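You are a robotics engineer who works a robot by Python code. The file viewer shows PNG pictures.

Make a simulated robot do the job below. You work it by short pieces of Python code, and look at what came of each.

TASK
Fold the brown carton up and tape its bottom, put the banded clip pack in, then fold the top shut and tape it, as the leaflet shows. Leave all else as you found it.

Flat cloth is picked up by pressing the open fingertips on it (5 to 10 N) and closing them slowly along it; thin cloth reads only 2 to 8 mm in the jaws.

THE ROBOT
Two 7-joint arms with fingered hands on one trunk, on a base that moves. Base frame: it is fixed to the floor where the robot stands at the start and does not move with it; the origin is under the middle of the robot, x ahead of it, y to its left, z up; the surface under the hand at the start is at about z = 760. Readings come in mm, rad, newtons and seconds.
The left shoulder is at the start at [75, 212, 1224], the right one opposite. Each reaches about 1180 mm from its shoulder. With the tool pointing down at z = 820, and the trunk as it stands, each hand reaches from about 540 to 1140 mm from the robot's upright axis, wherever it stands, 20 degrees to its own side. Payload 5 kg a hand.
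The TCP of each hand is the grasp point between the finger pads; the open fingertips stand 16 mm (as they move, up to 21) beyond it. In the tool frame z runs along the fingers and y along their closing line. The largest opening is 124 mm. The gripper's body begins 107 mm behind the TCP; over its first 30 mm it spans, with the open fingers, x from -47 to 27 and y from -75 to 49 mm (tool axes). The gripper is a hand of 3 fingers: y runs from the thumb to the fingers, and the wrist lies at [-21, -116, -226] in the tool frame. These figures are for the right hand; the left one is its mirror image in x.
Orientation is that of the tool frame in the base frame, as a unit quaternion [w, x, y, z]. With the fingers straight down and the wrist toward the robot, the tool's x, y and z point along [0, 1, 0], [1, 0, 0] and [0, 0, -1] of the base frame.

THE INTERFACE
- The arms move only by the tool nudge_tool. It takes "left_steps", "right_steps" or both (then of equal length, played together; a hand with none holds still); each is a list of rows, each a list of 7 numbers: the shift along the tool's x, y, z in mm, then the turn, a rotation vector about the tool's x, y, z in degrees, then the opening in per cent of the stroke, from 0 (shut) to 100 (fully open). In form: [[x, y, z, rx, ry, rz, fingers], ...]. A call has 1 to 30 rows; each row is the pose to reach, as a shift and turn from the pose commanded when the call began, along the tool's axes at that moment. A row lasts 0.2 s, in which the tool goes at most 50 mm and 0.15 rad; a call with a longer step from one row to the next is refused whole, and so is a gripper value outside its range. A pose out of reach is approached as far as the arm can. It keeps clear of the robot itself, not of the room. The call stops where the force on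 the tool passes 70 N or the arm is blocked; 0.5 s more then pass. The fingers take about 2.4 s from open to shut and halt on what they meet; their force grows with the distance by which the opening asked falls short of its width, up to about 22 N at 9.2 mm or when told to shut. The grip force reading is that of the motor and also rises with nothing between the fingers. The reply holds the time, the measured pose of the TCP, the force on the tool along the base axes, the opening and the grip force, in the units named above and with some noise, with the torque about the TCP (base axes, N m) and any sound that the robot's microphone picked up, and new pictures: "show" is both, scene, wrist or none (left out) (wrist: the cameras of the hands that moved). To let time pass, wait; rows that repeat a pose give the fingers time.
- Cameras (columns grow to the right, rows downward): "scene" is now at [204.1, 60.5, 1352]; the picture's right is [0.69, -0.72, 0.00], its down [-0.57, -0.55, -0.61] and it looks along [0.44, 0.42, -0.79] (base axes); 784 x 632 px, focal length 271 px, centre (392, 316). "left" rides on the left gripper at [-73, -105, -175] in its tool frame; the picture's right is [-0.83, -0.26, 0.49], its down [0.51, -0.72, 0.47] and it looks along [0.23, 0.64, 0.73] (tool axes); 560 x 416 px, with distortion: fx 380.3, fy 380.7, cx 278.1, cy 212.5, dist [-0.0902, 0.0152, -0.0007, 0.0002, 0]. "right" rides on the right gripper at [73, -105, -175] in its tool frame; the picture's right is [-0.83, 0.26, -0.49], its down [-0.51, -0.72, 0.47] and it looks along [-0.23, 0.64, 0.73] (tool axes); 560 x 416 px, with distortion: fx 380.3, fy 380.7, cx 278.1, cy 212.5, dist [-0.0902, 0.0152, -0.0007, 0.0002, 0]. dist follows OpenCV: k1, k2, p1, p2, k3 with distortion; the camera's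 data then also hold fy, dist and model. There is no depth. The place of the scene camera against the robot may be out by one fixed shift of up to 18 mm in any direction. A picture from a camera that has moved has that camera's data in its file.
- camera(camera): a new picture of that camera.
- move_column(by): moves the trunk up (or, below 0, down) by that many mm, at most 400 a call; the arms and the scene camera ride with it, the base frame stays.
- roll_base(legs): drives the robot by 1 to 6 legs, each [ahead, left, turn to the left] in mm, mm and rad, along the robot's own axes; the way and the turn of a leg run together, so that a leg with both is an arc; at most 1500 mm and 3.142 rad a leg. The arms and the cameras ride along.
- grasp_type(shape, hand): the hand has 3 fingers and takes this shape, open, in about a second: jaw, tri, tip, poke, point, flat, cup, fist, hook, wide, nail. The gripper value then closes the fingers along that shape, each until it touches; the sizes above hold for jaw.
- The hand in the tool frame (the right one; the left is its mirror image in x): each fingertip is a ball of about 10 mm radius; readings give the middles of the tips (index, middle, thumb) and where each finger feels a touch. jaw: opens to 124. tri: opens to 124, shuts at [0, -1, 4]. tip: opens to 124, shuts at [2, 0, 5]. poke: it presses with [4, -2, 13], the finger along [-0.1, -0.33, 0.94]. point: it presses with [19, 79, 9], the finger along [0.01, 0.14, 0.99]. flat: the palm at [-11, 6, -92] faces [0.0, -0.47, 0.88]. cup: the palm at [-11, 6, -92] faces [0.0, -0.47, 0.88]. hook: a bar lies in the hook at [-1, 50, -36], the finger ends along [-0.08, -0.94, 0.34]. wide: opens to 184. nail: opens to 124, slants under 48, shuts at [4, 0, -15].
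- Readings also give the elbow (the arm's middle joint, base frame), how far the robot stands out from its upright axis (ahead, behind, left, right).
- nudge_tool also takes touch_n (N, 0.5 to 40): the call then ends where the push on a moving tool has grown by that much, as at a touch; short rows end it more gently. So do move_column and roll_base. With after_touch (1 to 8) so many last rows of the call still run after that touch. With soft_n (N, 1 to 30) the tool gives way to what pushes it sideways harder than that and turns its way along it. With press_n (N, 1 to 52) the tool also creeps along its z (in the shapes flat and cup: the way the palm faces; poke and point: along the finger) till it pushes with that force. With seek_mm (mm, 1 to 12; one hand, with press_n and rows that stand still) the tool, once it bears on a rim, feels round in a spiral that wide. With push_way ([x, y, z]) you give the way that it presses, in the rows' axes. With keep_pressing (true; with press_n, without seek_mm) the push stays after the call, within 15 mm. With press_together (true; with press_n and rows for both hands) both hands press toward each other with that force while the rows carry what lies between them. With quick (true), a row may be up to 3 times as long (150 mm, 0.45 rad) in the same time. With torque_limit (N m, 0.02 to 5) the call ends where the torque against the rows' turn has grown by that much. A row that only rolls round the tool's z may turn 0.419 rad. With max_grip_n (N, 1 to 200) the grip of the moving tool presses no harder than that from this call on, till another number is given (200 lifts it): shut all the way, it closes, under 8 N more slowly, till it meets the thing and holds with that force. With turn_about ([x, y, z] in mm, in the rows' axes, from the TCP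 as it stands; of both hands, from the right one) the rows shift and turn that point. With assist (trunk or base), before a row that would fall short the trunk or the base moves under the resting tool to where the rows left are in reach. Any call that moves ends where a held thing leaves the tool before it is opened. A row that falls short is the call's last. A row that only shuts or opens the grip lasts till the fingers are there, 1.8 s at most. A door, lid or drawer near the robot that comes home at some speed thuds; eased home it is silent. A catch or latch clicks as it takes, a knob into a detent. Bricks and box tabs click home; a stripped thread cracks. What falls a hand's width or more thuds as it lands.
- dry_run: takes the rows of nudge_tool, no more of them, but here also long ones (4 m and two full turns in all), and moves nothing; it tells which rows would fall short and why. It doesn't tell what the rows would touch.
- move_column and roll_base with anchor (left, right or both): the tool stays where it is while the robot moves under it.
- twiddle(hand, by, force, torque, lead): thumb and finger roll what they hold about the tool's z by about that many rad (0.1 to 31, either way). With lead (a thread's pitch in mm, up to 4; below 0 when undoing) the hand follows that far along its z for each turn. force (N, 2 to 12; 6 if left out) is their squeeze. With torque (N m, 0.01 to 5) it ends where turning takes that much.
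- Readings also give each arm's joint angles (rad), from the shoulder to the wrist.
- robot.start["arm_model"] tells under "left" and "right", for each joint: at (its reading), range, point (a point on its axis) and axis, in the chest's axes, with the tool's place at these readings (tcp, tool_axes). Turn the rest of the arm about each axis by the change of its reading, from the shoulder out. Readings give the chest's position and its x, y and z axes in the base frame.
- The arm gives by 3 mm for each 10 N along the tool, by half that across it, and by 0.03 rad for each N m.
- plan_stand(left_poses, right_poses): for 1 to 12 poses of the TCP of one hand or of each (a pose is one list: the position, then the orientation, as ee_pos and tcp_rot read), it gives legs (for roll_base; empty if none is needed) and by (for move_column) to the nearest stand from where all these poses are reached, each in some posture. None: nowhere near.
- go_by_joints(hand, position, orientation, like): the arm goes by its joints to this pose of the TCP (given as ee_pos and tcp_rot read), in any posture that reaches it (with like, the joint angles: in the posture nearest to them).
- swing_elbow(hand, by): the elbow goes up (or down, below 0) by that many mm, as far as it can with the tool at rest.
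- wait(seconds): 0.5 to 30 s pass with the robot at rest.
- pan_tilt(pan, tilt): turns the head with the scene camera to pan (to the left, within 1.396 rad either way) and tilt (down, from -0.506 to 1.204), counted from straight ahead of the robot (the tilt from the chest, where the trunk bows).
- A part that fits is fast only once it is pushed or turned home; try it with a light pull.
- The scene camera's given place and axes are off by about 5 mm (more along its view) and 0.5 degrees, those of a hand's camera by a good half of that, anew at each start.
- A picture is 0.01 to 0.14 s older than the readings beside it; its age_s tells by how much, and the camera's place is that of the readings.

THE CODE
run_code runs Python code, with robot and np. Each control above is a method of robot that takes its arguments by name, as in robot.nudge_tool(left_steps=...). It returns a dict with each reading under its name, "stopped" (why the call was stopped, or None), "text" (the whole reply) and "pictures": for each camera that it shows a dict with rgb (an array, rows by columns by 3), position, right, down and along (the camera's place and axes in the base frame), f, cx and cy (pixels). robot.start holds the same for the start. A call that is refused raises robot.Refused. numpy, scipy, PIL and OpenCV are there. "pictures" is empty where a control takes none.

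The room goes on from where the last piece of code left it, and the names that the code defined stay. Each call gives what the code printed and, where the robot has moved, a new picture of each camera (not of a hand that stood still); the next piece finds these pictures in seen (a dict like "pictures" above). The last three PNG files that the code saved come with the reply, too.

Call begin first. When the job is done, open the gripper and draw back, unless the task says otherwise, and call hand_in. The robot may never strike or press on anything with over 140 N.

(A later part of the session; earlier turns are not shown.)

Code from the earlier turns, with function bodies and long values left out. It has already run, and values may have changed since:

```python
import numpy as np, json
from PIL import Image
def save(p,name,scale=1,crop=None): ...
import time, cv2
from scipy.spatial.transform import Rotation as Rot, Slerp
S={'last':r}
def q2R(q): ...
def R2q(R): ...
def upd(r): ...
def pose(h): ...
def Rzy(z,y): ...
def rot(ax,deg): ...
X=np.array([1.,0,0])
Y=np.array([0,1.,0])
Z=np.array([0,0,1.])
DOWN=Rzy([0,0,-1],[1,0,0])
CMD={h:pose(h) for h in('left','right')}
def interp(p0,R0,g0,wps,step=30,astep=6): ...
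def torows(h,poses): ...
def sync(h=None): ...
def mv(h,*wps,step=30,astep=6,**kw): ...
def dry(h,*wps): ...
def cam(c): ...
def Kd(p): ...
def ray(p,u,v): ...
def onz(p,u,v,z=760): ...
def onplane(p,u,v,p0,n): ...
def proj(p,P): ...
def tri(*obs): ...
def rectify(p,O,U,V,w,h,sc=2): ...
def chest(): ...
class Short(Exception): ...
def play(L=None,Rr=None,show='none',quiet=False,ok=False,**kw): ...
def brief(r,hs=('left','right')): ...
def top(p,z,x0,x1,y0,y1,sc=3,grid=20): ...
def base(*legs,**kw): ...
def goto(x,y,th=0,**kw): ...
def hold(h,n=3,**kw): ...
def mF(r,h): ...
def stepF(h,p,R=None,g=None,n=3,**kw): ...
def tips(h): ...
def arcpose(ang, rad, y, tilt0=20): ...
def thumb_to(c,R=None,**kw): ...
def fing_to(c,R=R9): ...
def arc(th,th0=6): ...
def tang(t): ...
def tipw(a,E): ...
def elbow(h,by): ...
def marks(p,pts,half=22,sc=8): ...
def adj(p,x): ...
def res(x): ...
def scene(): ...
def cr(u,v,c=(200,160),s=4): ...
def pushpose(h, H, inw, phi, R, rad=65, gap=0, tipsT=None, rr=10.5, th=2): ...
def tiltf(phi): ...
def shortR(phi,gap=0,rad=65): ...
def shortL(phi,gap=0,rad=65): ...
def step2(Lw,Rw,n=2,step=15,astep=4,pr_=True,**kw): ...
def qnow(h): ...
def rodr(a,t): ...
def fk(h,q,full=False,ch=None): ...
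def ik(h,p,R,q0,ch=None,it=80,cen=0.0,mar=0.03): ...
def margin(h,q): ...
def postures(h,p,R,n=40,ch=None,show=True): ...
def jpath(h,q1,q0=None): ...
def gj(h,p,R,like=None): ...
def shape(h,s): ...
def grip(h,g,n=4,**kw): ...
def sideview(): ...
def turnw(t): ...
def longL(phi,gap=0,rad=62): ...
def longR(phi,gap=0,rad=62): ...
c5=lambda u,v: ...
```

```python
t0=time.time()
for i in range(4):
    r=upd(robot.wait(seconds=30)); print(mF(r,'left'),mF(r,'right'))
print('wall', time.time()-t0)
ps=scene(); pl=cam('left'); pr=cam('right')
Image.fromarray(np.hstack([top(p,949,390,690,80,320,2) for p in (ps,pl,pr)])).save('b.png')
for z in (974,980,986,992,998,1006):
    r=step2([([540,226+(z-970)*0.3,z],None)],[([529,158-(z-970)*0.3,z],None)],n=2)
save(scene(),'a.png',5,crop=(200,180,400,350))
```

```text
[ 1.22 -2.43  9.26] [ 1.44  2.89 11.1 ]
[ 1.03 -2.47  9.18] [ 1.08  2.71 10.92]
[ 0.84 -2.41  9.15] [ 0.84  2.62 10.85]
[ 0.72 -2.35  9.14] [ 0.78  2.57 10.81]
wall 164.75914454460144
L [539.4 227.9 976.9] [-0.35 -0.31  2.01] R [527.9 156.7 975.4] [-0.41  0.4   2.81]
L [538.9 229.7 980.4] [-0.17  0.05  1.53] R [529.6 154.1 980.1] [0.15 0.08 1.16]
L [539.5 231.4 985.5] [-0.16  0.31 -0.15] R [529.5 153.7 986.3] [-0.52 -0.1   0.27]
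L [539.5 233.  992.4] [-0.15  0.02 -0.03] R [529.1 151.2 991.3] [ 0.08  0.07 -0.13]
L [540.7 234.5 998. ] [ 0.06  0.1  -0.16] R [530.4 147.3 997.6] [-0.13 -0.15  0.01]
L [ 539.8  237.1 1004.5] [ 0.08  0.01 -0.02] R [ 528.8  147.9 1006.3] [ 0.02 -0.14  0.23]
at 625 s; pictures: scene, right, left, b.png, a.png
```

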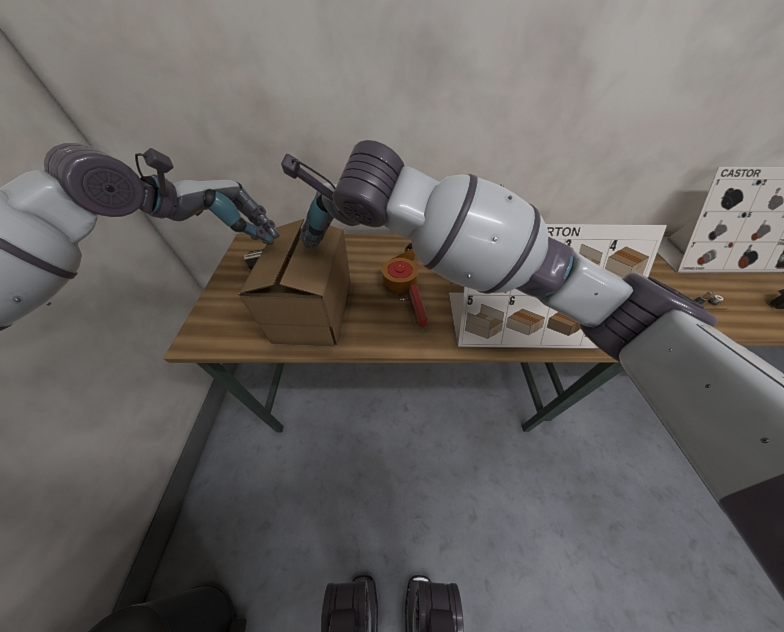

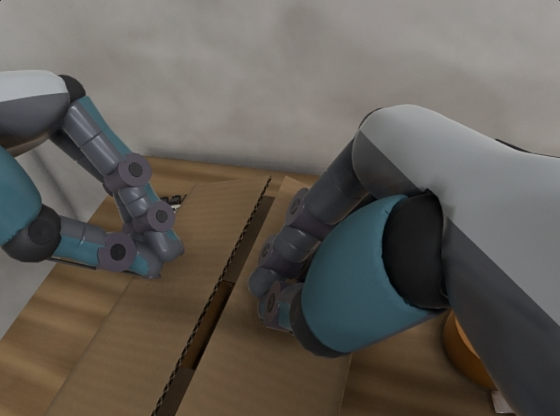

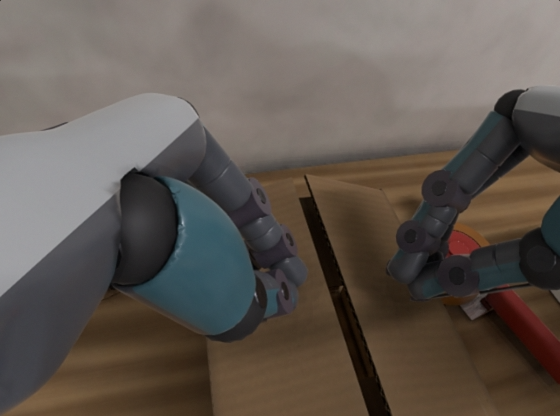

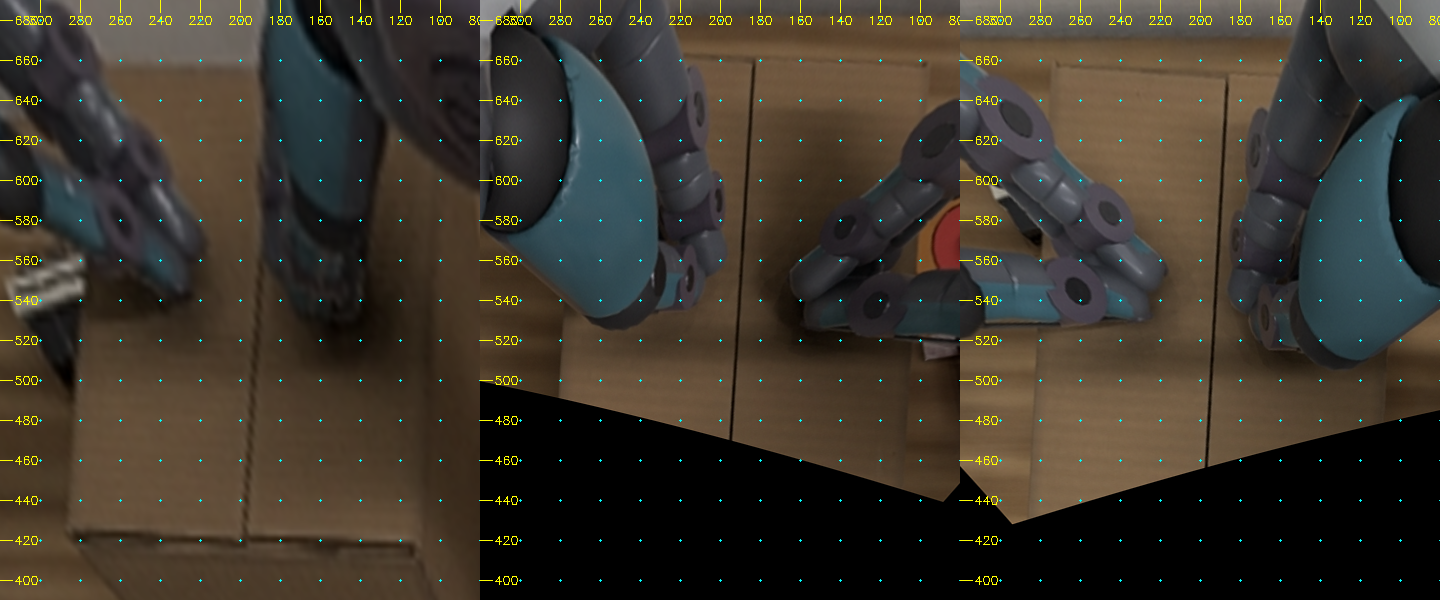

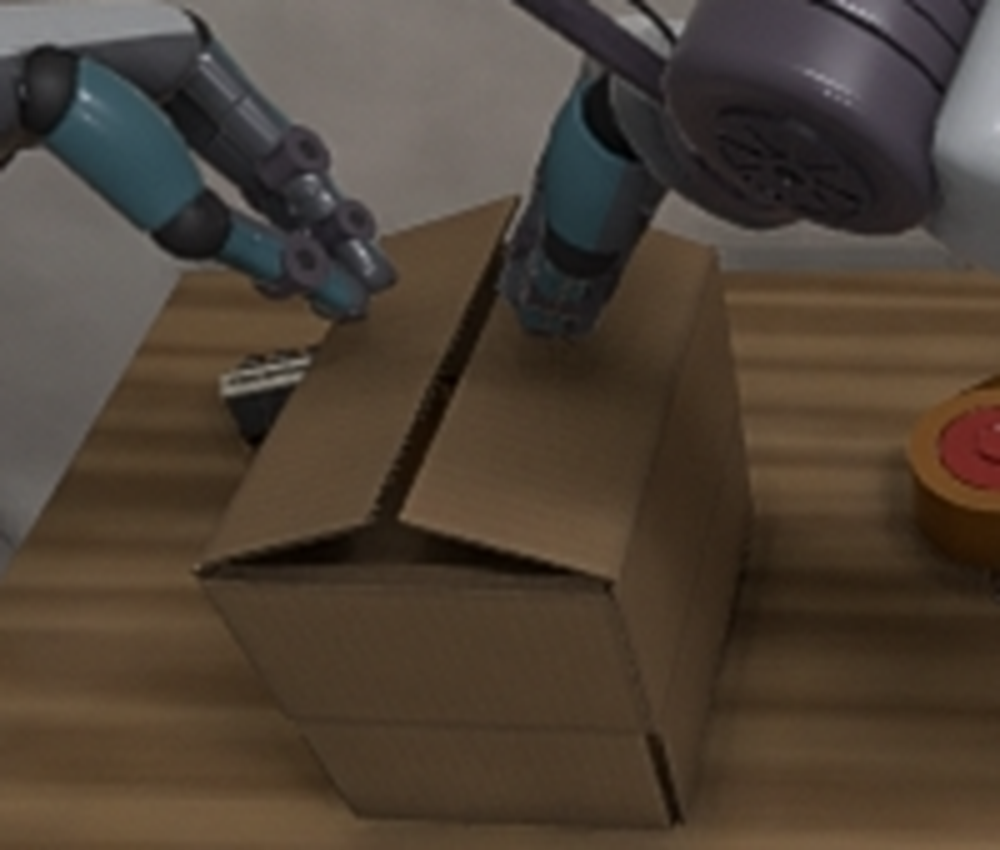

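```python
r=step2([([520,280,1070],rot(X,-25)@DOWN,0)],[([520,20,1080],rot(X,25)@DOWN,45)],step=25)
# clearance model
_lf=np.array([[410+161*t,y,760+257*t] for t in np.linspace(0,1,16) for y in np.linspace(-203,-630,22)])
def body(h,q,ch=None):
    P,R,pts,_=fk(h,q,True,ch); s=1 if h=='right' else -1
    out=[(pts[5],62,'wrist'),(pts[3],100,'elbow'),(P+R@np.array([73*s,-105,-175]),25,'cam'),(P+R@np.array([-10*s,-50,-150]),50,'palm'),(P+R@np.array([0,-55,-90]),28,'thumb')]
    for t,rr in ((0.2,60),(0.35,85),(0.5,80),(0.7,60)): out.append((pts[5]+(pts[3]-pts[5])*t,rr,'fore'))
    for t in (0.25,0.5): out.append((pts[3]+(pts[1]-pts[3])*t,95,'upper'))
    return out
def clear(h,q,ch=None,box=None):
    best={}
    for c,rr,n in body(h,q,ch):
        ds={'leaf':np.linalg.norm(_lf-c,axis=1).min()-rr,'table':np.linalg.norm(c-np.clip(c,[381,-700,700],[900,540,760]))-rr,'wall':min(895-c[0],830-c[1])-rr}
        if box is not None: ds['box']=np.linalg.norm(c-np.clip(c,box[0],box[1]))-rr
        for k,d in ds.items():
            if k not in best or d<best[k][0]: best[k]=(int(d),n)
    return best
BOX=([410,100,760],[662,288,975])
def simpath(h,wps,q=None,ch=None,box=BOX,cen=0.0):
    q=qnow(h) if q is None else q; p0,R0=fk(h,q,ch=ch)
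    for w in wps:
        for p,R,_ in interp(p0,R0,0,[w[:2]],30,8): q,e=ik(h,p,R,q,ch,it=30,cen=cen)
        p0,R0=p,R
        print(np.array(p).round(),'e %.3f'%e,q,'m %.2f'%margin(h,q).min(),'el',fk(h,q,True,ch)[2][3].round(),clear(h,q,ch,box))
    return q
ga=np.array([0.984,0.177,0]); gb=np.array([-0.177,0.984,0]); G0=np.array([536,-104.5,0])
RG=np.column_stack([-ga,gb,-Z]); RG=Rot.from_matrix(RG).as_matrix()
RGp=rot(ga,-8)@rot(gb,-35)@RG; print(RGp)
pg=G0-40*ga+Z*790
simpath('right',[([480,-60,1020],rot(Z,30)@DOWN),(pg+[-50,0,110],RGp),(pg,RGp),(pg-170*X,RGp)])
```

```text
L [ 520.   280.7 1070.9] [0.06 0.07 0.24] R [ 519.    21.3 1080.6] [ 0.26 -0.37 -0.14]
[[-0.79 -0.18  0.58]
 [-0.22  0.97 -0.01]
 [-0.57 -0.14 -0.81]]
[ 480.  -60. 1020.] e 0.000 [ 1.78  0.73 -1.2   2.08  1.03 -1.36  0.76] m 0.43 el [ 240. -538. 1135.] {'leaf': (174, 'thumb'), 'table': (300, 'elbow'), 'wall': (403, 'palm'), 'box': (203, 'thumb')}
[ 447. -112.  900.] e 0.000 [ 1.72  0.96 -1.45  2.17  1.14 -0.81 -0.72] m 0.34 el [ 160. -616. 1131.] {'leaf': (100, 'thumb'), 'table': (192, 'thumb'), 'wall': (463, 'thumb'), 'box': (215, 'palm')}
[ 497. -112.  790.] e 0.000 [ 1.61  0.87 -1.52  1.95  1.1  -0.66 -0.85] m 0.56 el [ 175. -588. 1085.] {'leaf': (16, 'thumb'), 'table': (82, 'thumb'), 'wall': (413, 'thumb'), 'box': (206, 'palm')}
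[ 327. -112.  790.] e 0.000 [ 1.43  1.03 -1.5   2.34  0.7  -0.77 -0.51] m 0.17 el [ 100. -635. 1067.] {'leaf': (142, 'thumb'), 'table': (119, 'thumb'), 'wall': (583, 'thumb'), 'box': (249, 'palm')}
at 627 s; pictures: scene, right, left
```

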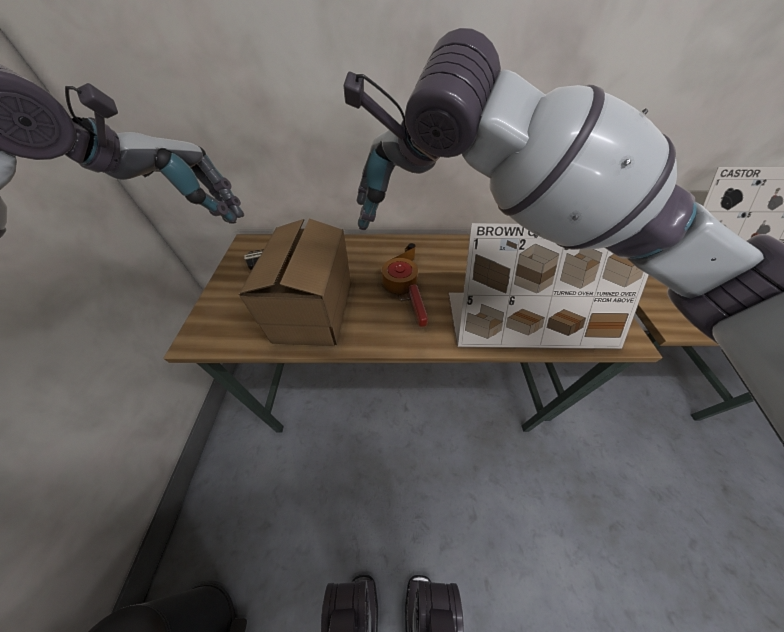

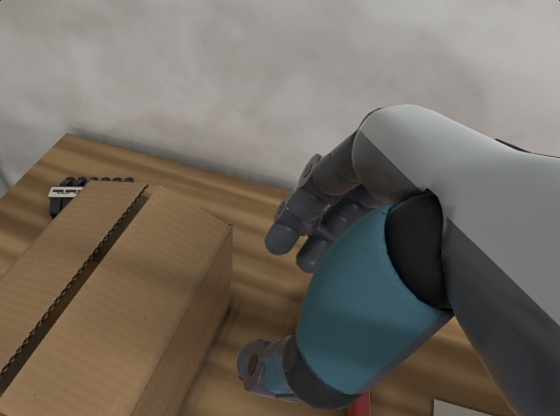

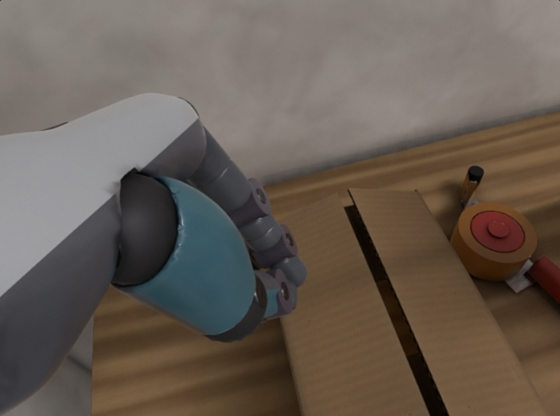

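```python
goto(-280,-20)
RH0=rot(Y,-25)@rot(Z,-75)@DOWN; print(RH0)
simpath('left',[([450,230,1060],RH0),([450,197,965],RH0)],box=None)
r=mv('left',([450,240,1060],RH0,65),([450,197,1010],RH0,65),quiet=True); hold('left',4); print(tips('left'))
for z in (990,980,973,968,964,961):
    r=stepF('left',[450,197,z],n=2)
    if mF(r,'left')[2]>9: break
print(tips('left'))
save(scene(),'a.png',5,crop=(200,160,400,330))
```

```text
base [-281.5, -20.7, 0.0] None
[[ 0.88  0.23  0.42]
 [ 0.26 -0.97  0.  ]
 [ 0.41  0.11 -0.91]]
[ 450.  230. 1060.] e 0.000 [ 1.45  1.07 -0.73  1.96  1.53 -1.1  -0.73] m 0.56 el [  15.  598. 1106.] {'leaf': (498, 'palm'), 'table': (347, 'thumb'), 'wall': (131, 'elbow')}
[450. 197. 965.] e 0.000 [ 1.33  1.03 -0.79  1.97  1.4  -0.97 -0.71] m 0.54 el [  11.  587. 1069.] {'leaf': (444, 'palm'), 'table': (252, 'thumb'), 'wall': (142, 'elbow')}
[[ 454.95  146.49 1006.5 ]
 [ 477.4   153.32 1016.49]
 [ 439.75  245.42  999.28]]
[449.3 197.4 989.7] F [-0.32 -0.38  0.17] T [0.02, -0.02, 0.0] w 78.1 g 0.0 | oF [0.03 0.54 0.42]
[450.3 196.9 980.6] F [ 0.06 -0.13  1.9 ] T [0.09, 0.04, 0.01] w 78.3 g 0.0 | oF [-0.23  0.45 -0.02] left_touch: [-, -, [-3.6, -56.7, 15.0]]
[448.1 196.3 975.3] F [ 0.2  -0.45  4.23] T [0.23, 0.07, -0.01] w 79.3 g 0.1 | oF [-0.17 -0.4   0.2 ] left_touch: [-, -, [-4.1, -57.9, 14.7]]
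[448.2 197.1 972. ] F [ 0.57 -0.79  7.3 ] T [0.08, 0.02, -0.1] w 83.9 g 2.5 | oF [ 0.18  0.05 -0.13] left_touch: [[-12.7, 54.2, 15.1], -, [-4.0, -58.3, 16.3]]
[448.3 197.4 969. ] F [-1.54  0.31  9.99] T [0.17, 0.05, 0.03] w 76.7 g 1.1 | oF [-0.09 -0.08  0.06] left_touch: [[-12.3, 52.7, 16.0], -, [-2.2, -53.8, 15.8]]
[[454.88 148.79 966.19]
 [476.63 154.4  976.25]
 [440.34 244.44 962.56]]
at 638 s; pictures: scene, right, left, a.png
```

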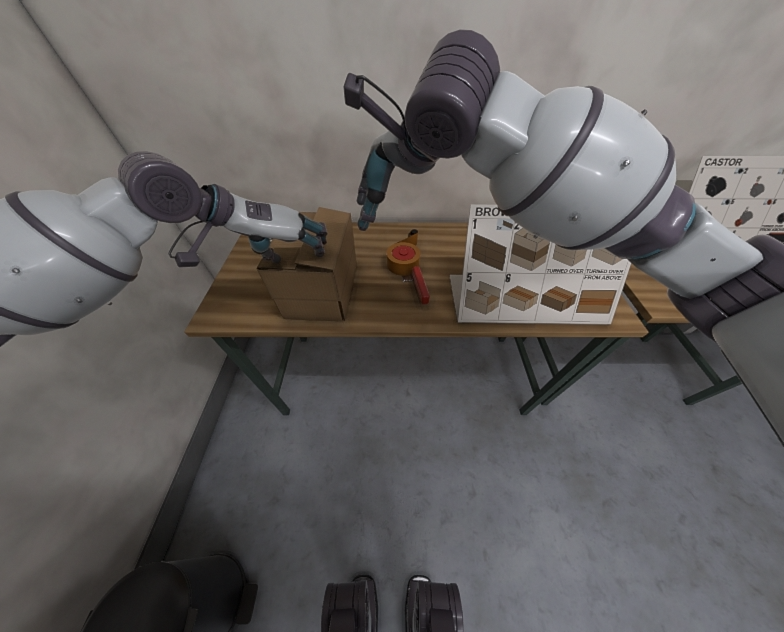

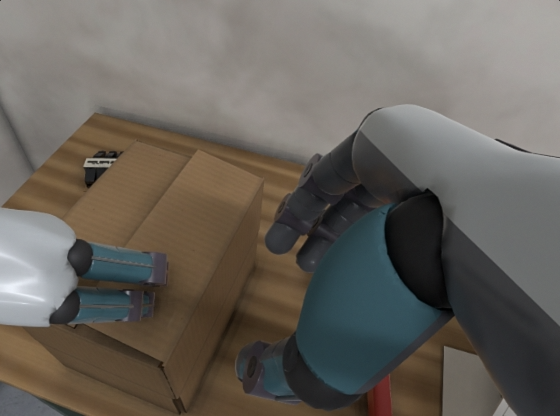

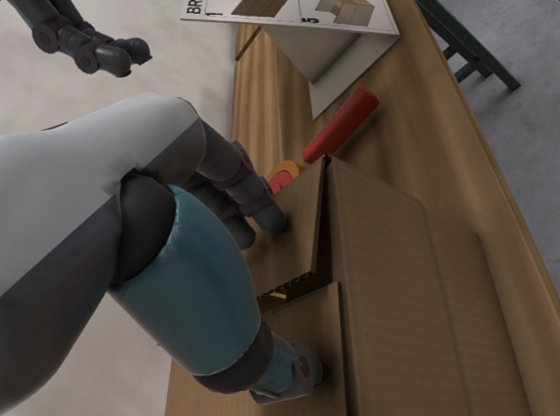

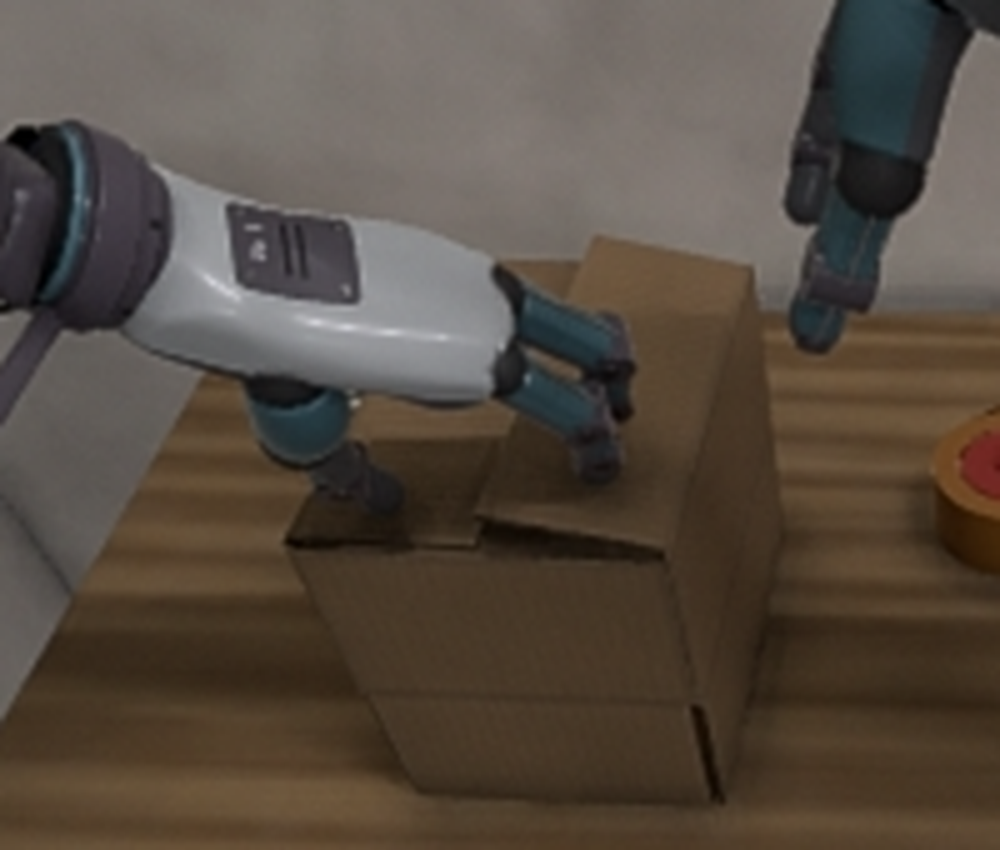

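```python
RH1=rot(X,5)@RH0
r=mv('left',([450,197,995],RH0,65),([452,197,995],RH1,40),quiet=True); hold('left',4); print(tips('left'))
for z in (980,973,968,964,961):
    r=stepF('left',[452,197,z],n=2)
    if mF(r,'left')[2]>10: break
print(tips('left'))
r=hold('left',4,press_n=12,keep_pressing=True,push_way=[float(v) for v in CMD['left'][1].T@(-Z)]); brief(r,['left'])
save(scene(),'a.png',5,crop=(200,160,400,330))
```

```text
[[ 453.97  163.22  989.23]
 [ 475.18  166.42 1000.22]
 [ 445.19  230.22  992.28]]
[450.7 197.6 981.5] F [0.38 0.07 2.44] T [-0.02, 0.0, -0.02] w 51.3 g 0.1 | oF [ 0.01  0.46 -0.21] left_touch: [[-14.1, 35.9, 15.5], -, [-4.6, -41.1, 15.3]]
[450.2 196.7 974.6] F [ 0.19 -0.04  4.91] T [-0.02, -0.03, 0.0] w 47.9 g 0.0 | oF [ 0.32 -0.38  0.05] left_touch: [[-13.8, 35.7, 17.4], -, [-4.3, -40.3, 16.7]]
[451.6 197.5 972.2] F [-0.62  0.28  5.96] T [0.05, 0.02, -0.04] w 49.0 g 0.1 | oF [0.22 0.17 0.05] left_touch: [[-13.5, 35.9, 16.2], -, [-4.6, -39.8, 16.5]]
[451.8 197.5 968.1] F [ 0.54 -0.03  6.8 ] T [-0.02, -0.04, 0.03] w 50.8 g 0.1 | oF [-0.29  0.01 -0.19] left_touch: [[-14.1, 35.8, 16.1], -, [-5.3, -40.0, 16.2]]
[450.2 196.6 968. ] F [ 0.93 -0.35 10.04] T [-0.16, -0.02, -0.05] w 49.8 g 0.1 | oF [ 0.23 -0.04  0.45] left_touch: [[-12.7, 36.7, 16.9], -, [-5.4, -42.6, 17.1]]
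[[453.32 162.24 961.33]
 [474.41 166.55 971.56]
 [443.08 232.6  963.15]]
t 646.0 stopped: None
  left p [450.6, 196.7, 968.2] z [ 0.43  0.07 -0.9 ] y [ 0.24 -0.97  0.03] F [-0.4, -0.2, 13.0] T [-0.26, 0.01, 0.01] w 50.1 g 0.0 el [22.9, 582.1, 1070.6]
   | left_mean force: [-0.11, 0.93, 11.59]
   | left_still pressing with: 12
   | left_touch: [[-13.4, 36.6, 16.1], -, [-4.5, -40.6, 15.9]]
   | right_mean force: [0.01, -0.08, -0.26]
at 646 s; pictures: scene, left, a.png
```

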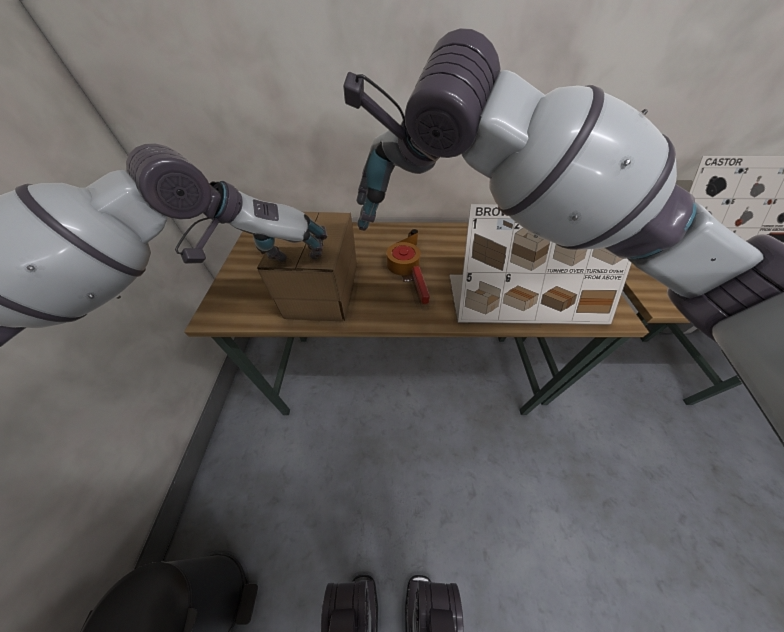

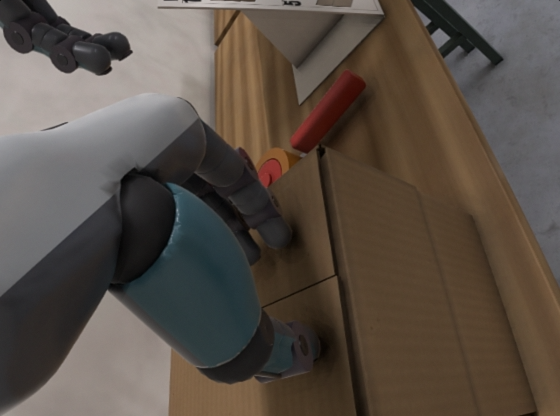

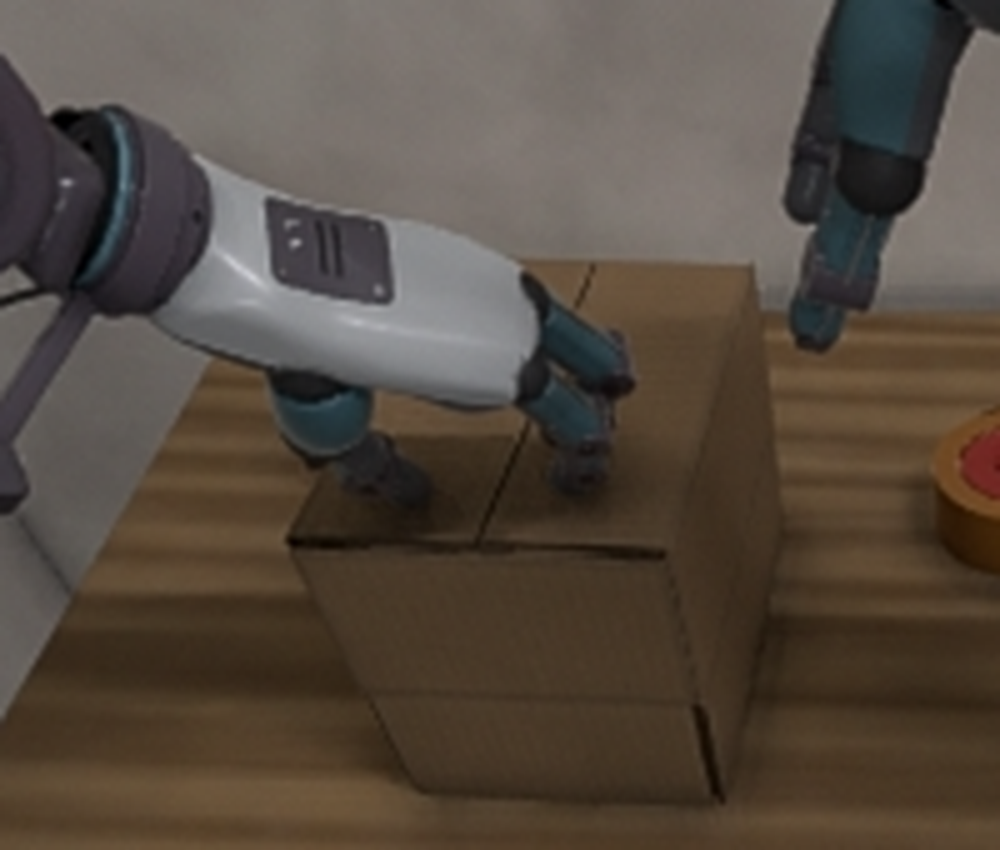

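```python
pl=cam('left')
im=rectify(pl,G0+10.5*gb+80*ga+Z*830,-ga,-Z,170,80,6).copy()
for z in range(760,830,10): cv2.line(im,(0,(830-z)*6),(20,(830-z)*6),(255,255,0),1); cv2.putText(im,str(z),(22,(830-z)*6+4),0,0.4,(255,255,0),1)
for a in range(-80,81,20): cv2.putText(im,str(a),((80-a)*6-8,14),0,0.4,(255,255,0),1); cv2.line(im,((80-a)*6,18),((80-a)*6,30),(255,255,0),1)
Image.fromarray(im).save('b.png')
RGp=rot(ga,-13)@rot(gb,-35)@RG
r=mv('right',([470,-70,1020],rot(Z,30)@DOWN,45),(pg+[-50,0,110],RGp,40),(pg+[-25,3,55],RGp,40),show='wrist')
print(clear('right',qnow('right')))
```

```text
t 651.2 stopped: None
  right p [472.0, -110.4, 845.5] z [ 0.6  -0.08 -0.8 ] y [-0.17  0.96 -0.22] F [0.6, 0.4, 0.4] T [0.04, 0.0, -0.01] w 50.1 g 0.1 el [122.3, -559.1, 1102.0]
   | left_still pressing with: 12
   | left_touch: [[-13.1, 35.8, 15.8], -, [-5.0, -39.8, 15.7]]
{'leaf': (59, 'thumb'), 'table': (141, 'thumb'), 'wall': (438, 'thumb')}
at 651 s; pictures: scene, right, b.png
```

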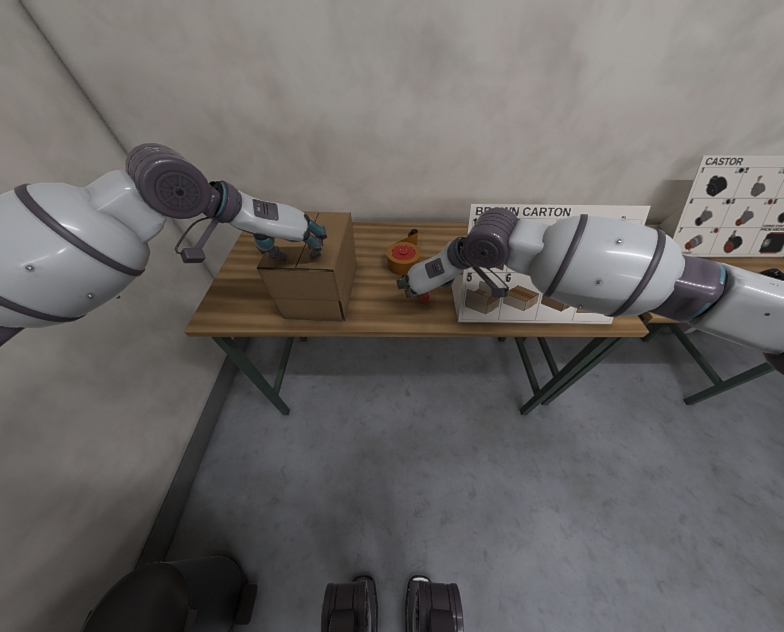

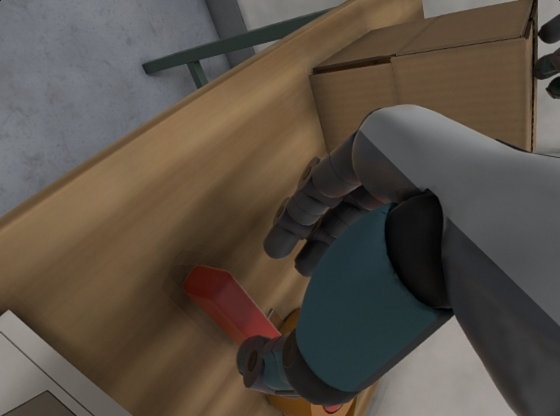

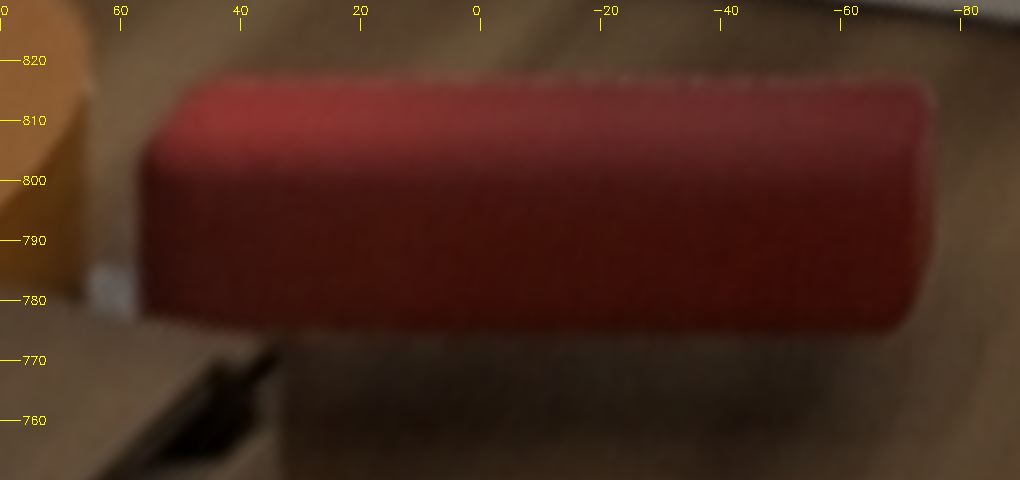

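```python
pg=G0-38*ga+Z*792
r=mv('right',(pg+[-8,1,20],RGp,36),(pg,RGp,36),step=10,touch_n=4)
print(clear('right',qnow('right')))
r=grip('right',0,6,max_grip_n=200); brief(r,['right'])
```

```text
t 654.9 stopped: None
  right p [497.2, -111.8, 793.3] z [ 0.6  -0.08 -0.8 ] y [-0.17  0.96 -0.22] F [0.3, -0.1, -0.2] T [-0.01, -0.03, -0.02] w 46.0 g 0.2 el [131.9, -543.6, 1076.6]
   | left_still pressing with: 12
   | left_touch: [[-12.4, 35.7, 15.9], -, [-4.7, -40.4, 15.6]]
{'leaf': (27, 'thumb'), 'table': (90, 'thumb'), 'wall': (414, 'thumb')}
t 658.0 stopped: None
  right p [497.0, -111.8, 793.1] z [ 0.6  -0.08 -0.8 ] y [-0.17  0.96 -0.22] F [-0.3, 0.0, 0.0] T [0.07, 0.05, 0.1] w 20.8 g 22.5 el [128.1, -543.0, 1075.9]
   | left_mean force: [-0.5, -0.07, 11.33]
   | left_still pressing with: 12
   | left_touch: [[-13.7, 35.6, 16.6], -, [-5.0, -39.8, 15.4]]
   | right_mean force: [-0.15, 0.18, -0.14]
   | right_touch: [[8.9, 13.2, 5.7], [-15.7, 11.5, 6.2], [-0.6, -10.8, 1.1]]
at 658 s; pictures: scene, right
```

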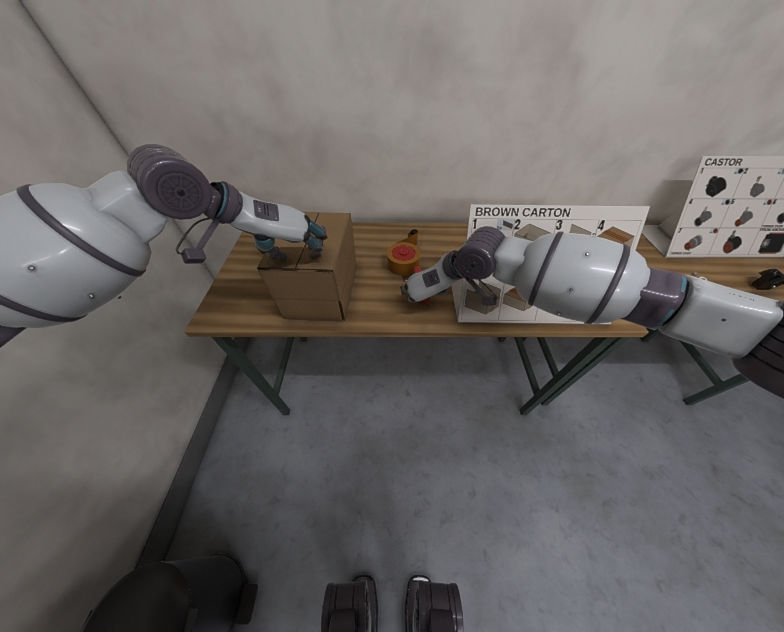

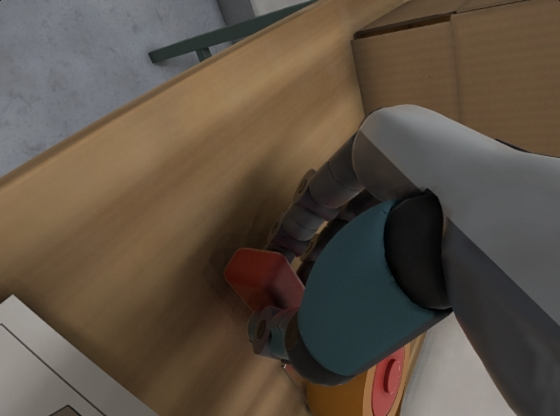

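```python
GP0=(pose('right')[0].copy(),pose('right')[1].copy())
p,R=CMD['right']
for d in (15,60,110,160):
    r=stepF('right',p+[-d,d*0.12,0],n=1)
brief(r,['right']); print(qnow('right'))
ps=scene(); Image.fromarray(top(ps,810,280,720,-260,100,2)).save('a.png'); pl=cam('left'); save(pl,'b.png',1.5)
```

```text
[ 483.  -110.8  792.8] F [ 0.8 -0.1  0.5] T [0.09, 0.03, -0.04] w 20.2 g 21.5 | oF [-0.2 -0.1 12.6] left_touch: [[-13.6, 36.1, 16.2], -, [-5.2, -40.0, 16.1]] right_touch: [[8.9, 13.8, 5.3], [-15.0, 10.2, 6.7], [0.0, -11.2, 0.7]]
[ 437.3 -105.9  793.6] F [1.6 0.1 1.1] T [0.09, -0.02, -0.03] w 19.7 g 22.0 | oF [-0.1  0.2 11.3] left_touch: [[-13.7, 36.8, 16.6], -, [-5.0, -40.5, 16.8]] right_touch: [[9.5, 14.1, 4.8], [-14.8, 10.5, 5.7], [-1.5, -10.6, 2.1]]
[387.7 -98.4 792.8] F [1.7 0.  3. ] T [0.1, -0.05, -0.08] w 19.7 g 21.8 | oF [-1.9 -0.1 12.9] left_touch: [[-13.4, 35.8, 15.9], -, [-5.7, -40.2, 17.0]] right_touch: [[8.6, 14.3, 4.9], [-15.3, 10.1, 5.5], [-1.0, -10.5, 1.3]]
[336.7 -92.8 792.3] F [ 1.4 -0.5  2.5] T [0.1, 0.02, -0.07] w 19.7 g 22.2 | oF [ 0.   0.8 12.4] left_touch: [[-13.5, 36.1, 15.7], -, [-5.0, -41.5, 15.7]] right_touch: [[9.0, 13.4, 4.5], [-14.7, 10.0, 5.7], [-1.4, -9.9, 1.6]]
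t 662.5 stopped: None
  right p [336.7, -92.8, 792.3] z [ 0.6  -0.08 -0.8 ] y [-0.17  0.96 -0.22] F [1.4, -0.5, 2.5] T [0.1, 0.02, -0.07] w 19.7 g 22.2 el [73.0, -588.7, 1063.4]
   | left_still pressing with: 12
   | left_touch: [[-13.5, 36.1, 15.7], -, [-5.0, -41.5, 15.7]]
   | right_touch: [[9.0, 13.4, 4.5], [-14.7, 10.0, 5.7], [-1.4, -9.9, 1.6]]
[ 1.51  0.9  -1.46  2.15  0.84 -0.84 -0.65]
at 662 s; pictures: scene, right, a.png, b.png
```

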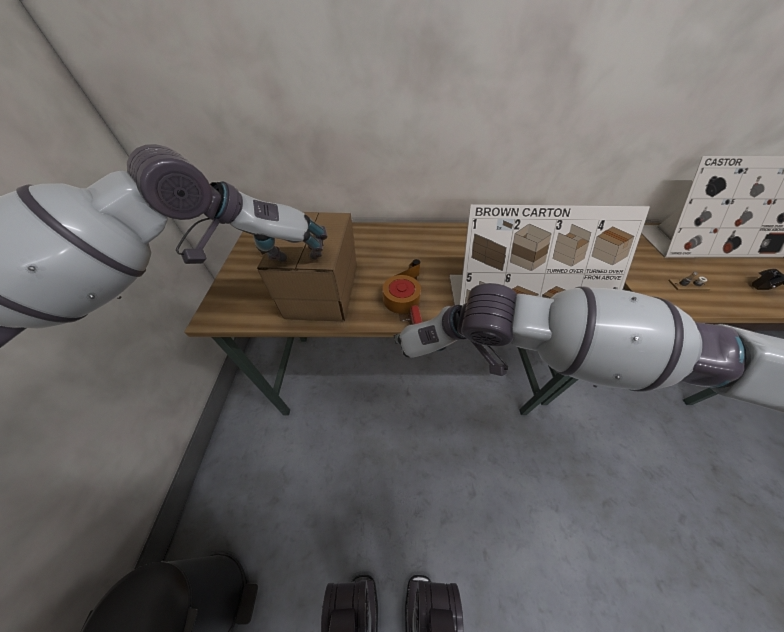

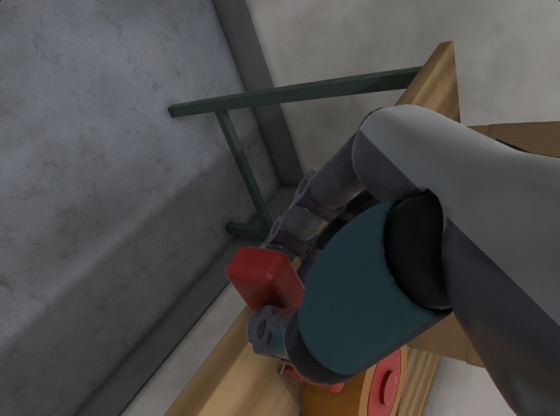

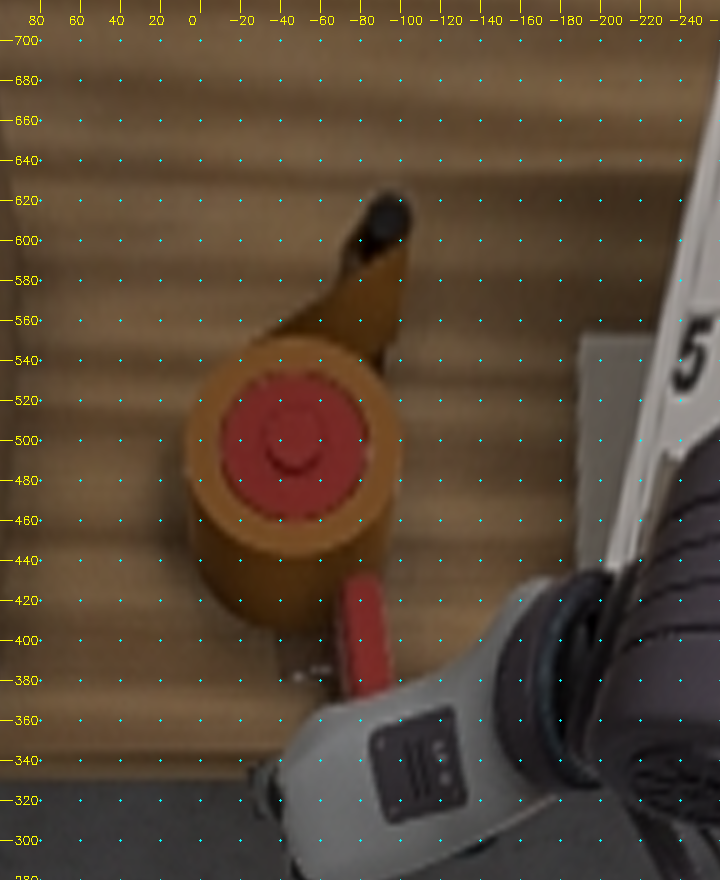

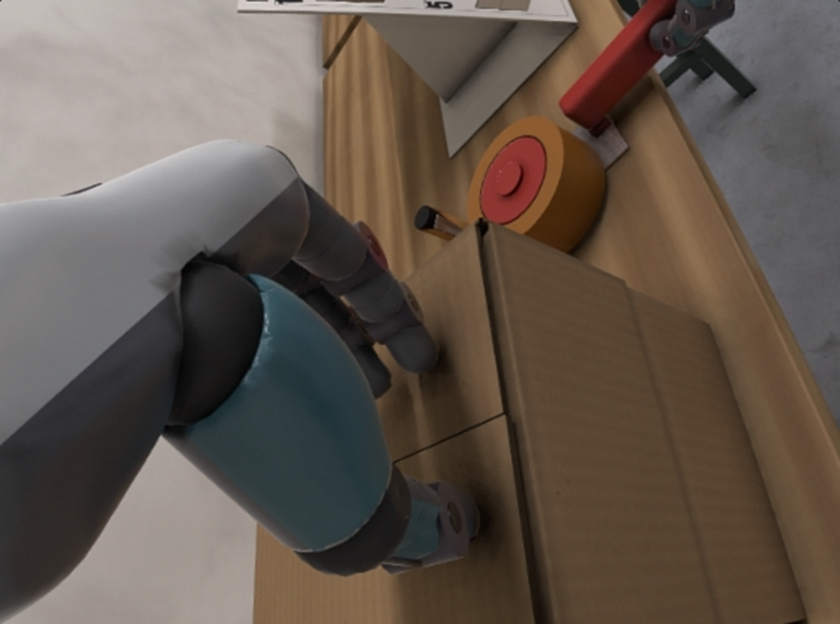

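```python
p,R=CMD['right']
r=stepF('right',p+[0,0,2.5],n=2)
r=grip('right',36,5)
r=mv('right',(p+[-10,0,70],R,36),([350,-130,930],rot(Z,40)@rot(Y,15)@DOWN,36),show='wrist')
ps=scene(); pl=cam('left'); pr=S['pic_right']
Image.fromarray(np.hstack([top(p_,z,280,640,-160,40,2) for p_,z in ((ps,812),(pl,812),(ps,804),(pl,804),(pr,804))][:5])).save('a.png')
```

```text
[335.3 -91.8 793.6] F [ 0.49 -0.57 -0.65] T [0.03, 0.0, -0.07] w 19.7 g 22.0 | oF [ 0.1   0.09 12.24] left_touch: [[-13.9, 36.0, 15.7], -, [-4.6, -41.0, 16.1]] right_touch: [[9.3, 14.1, 5.7], [-15.1, 10.4, 6.1], [-1.7, -10.7, 2.2]]
t 669.5 stopped: None
  right p [353.5, -130.7, 931.4] z [-0.2  -0.17 -0.97] y [ 0.74  0.62 -0.26] F [0.7, -0.2, -0.5] T [-0.01, 0.05, 0.01] w 44.5 g 0.1 el [118.7, -566.0, 1108.7]
   | left_still pressing with: 12
   | left_touch: [[-13.2, 35.9, 16.2], -, [-5.5, -40.3, 16.1]]
at 669 s; pictures: scene, right, a.png
```

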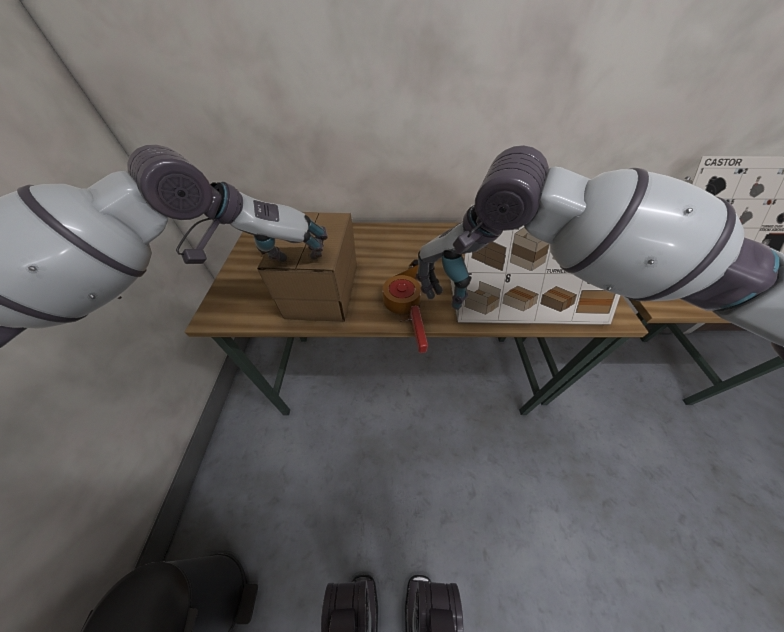

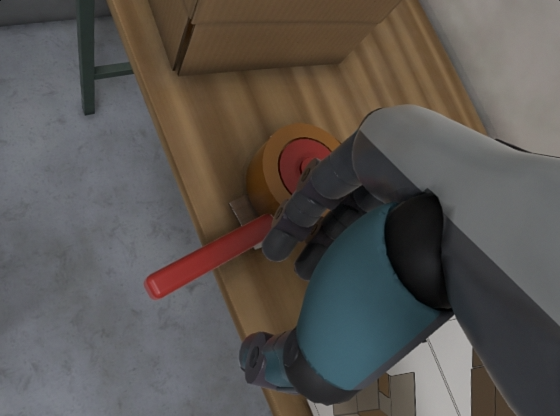

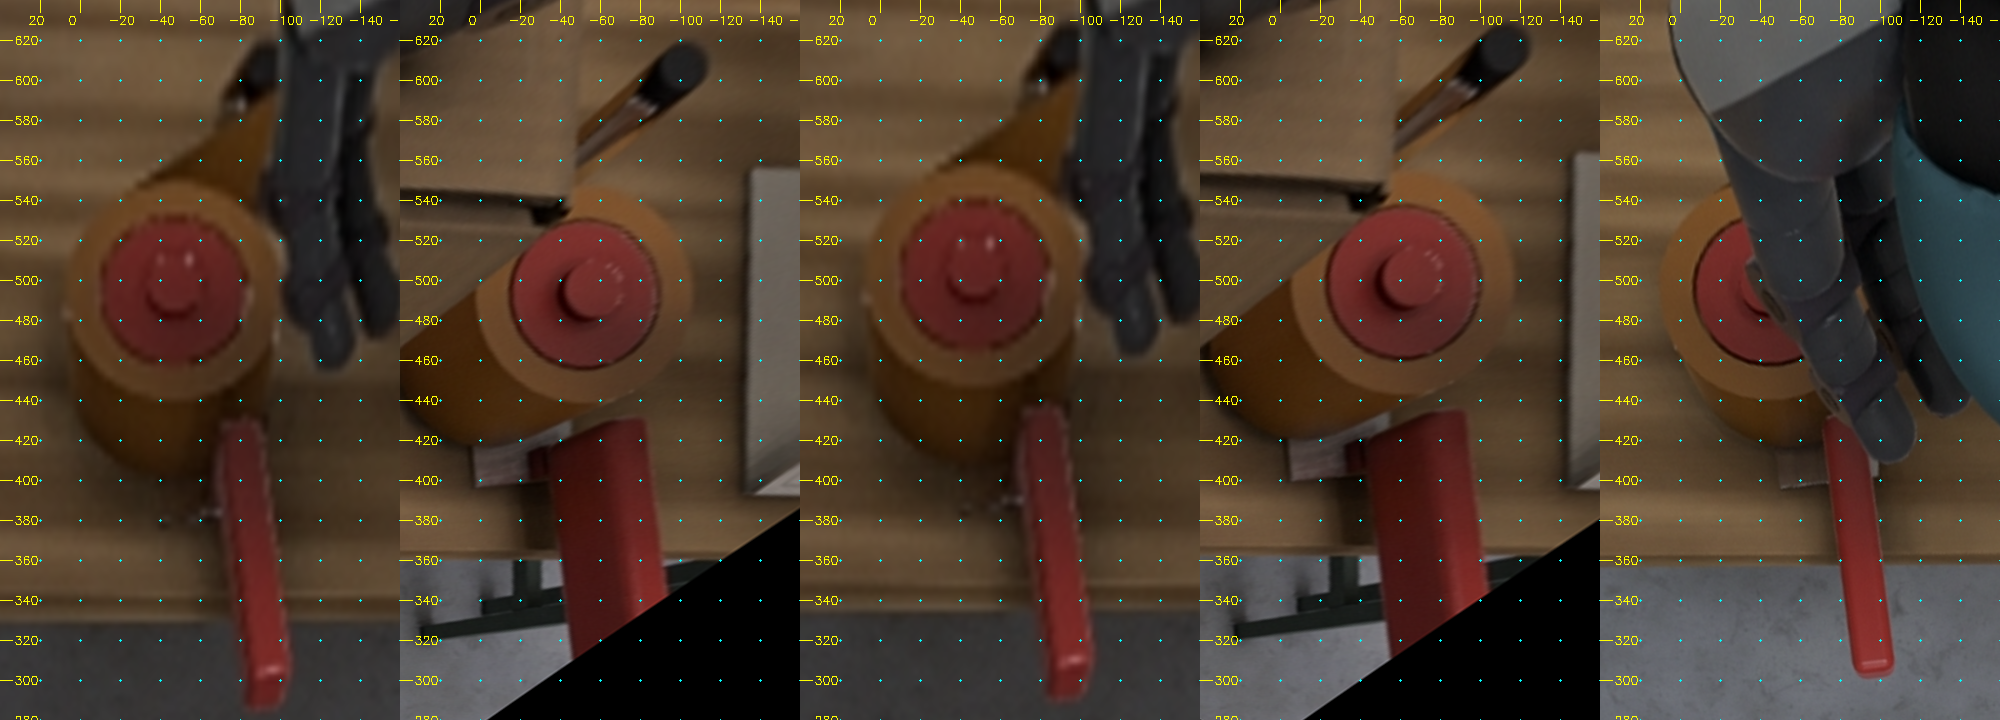

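```python
def gunR(yaw):
    a=np.array([np.cos(np.radians(yaw)),np.sin(np.radians(yaw)),0]); b=np.cross(Z,a); return np.column_stack([-a,b,-Z]),a,b
RG2,a2,b2=gunR(6.7); G2=np.array([370,-88.5,0]); pg2=G2+35*a2+Z*792
simpath('right',[(pg2+[-20,0,70],RG2),(pg2,RG2)])
r=mv('right',(pg2+[-25,-3,80],RG2,36),(pg2+[0,0,35],RG2,36),quiet=True); hold('right',2)
r=mv('right',(pg2,RG2,36),step=10,touch_n=4); print(clear('right',qnow('right')))
r=grip('right',0,6); brief(r,['right'])
save(cam('left'),'b.png',2,crop=(260,0,560,220))
```

```text
[385. -84. 862.] e 0.000 [ 1.54  0.73 -1.17  1.75  1.67 -1.21 -0.82] m 0.76 el [ 127. -529. 1056.] {'leaf': (104, 'wrist'), 'table': (164, 'thumb'), 'wall': (413, 'wrist'), 'box': (186, 'palm')}
[405. -84. 792.] e 0.000 [ 1.48  0.69 -1.2   1.63  1.64 -1.16 -0.93] m 0.85 el [ 127. -511. 1028.] {'leaf': (50, 'wrist'), 'table': (93, 'thumb'), 'wall': (393, 'wrist'), 'box': (182, 'palm')}
   off target right [ 1.54 -3.48  2.  ] 0.1
t 674.7 stopped: None
  right p [406.3, -87.9, 794.0] z [ 0.  0. -1.] y [-0.12  0.99 -0.  ] F [0.5, 0.6, -0.3] T [0.03, 0.04, -0.02] w 44.5 g 0.1 el [128.9, -513.6, 1027.2]
   | left_still pressing with: 12
   | left_touch: [[-14.4, 36.3, 15.6], -, [-5.1, -41.0, 17.1]]
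{'leaf': (50, 'wrist'), 'table': (95, 'thumb'), 'wall': (393, 'wrist')}
t 677.8 stopped: None
  right p [405.9, -87.0, 792.5] z [ 0.  0. -1.] y [-0.12  0.99 -0.  ] F [-1.2, -0.8, 0.5] T [0.01, 0.01, -0.06] w 20.7 g 21.5 el [128.9, -513.6, 1027.2]
   | left_mean force: [-0.36, -0.46, 12.02]
   | left_still pressing with: 12
   | left_touch: [[-14.5, 36.0, 15.0], -, [-5.0, -40.7, 16.0]]
   | right_mean force: [-0.27, -0.31, 0.03]
   | right_touch: [[8.5, 10.3, 4.5], [-16.1, 11.5, 3.0], [0.8, -10.4, 3.1]]
at 678 s; pictures: scene, right, b.png
```

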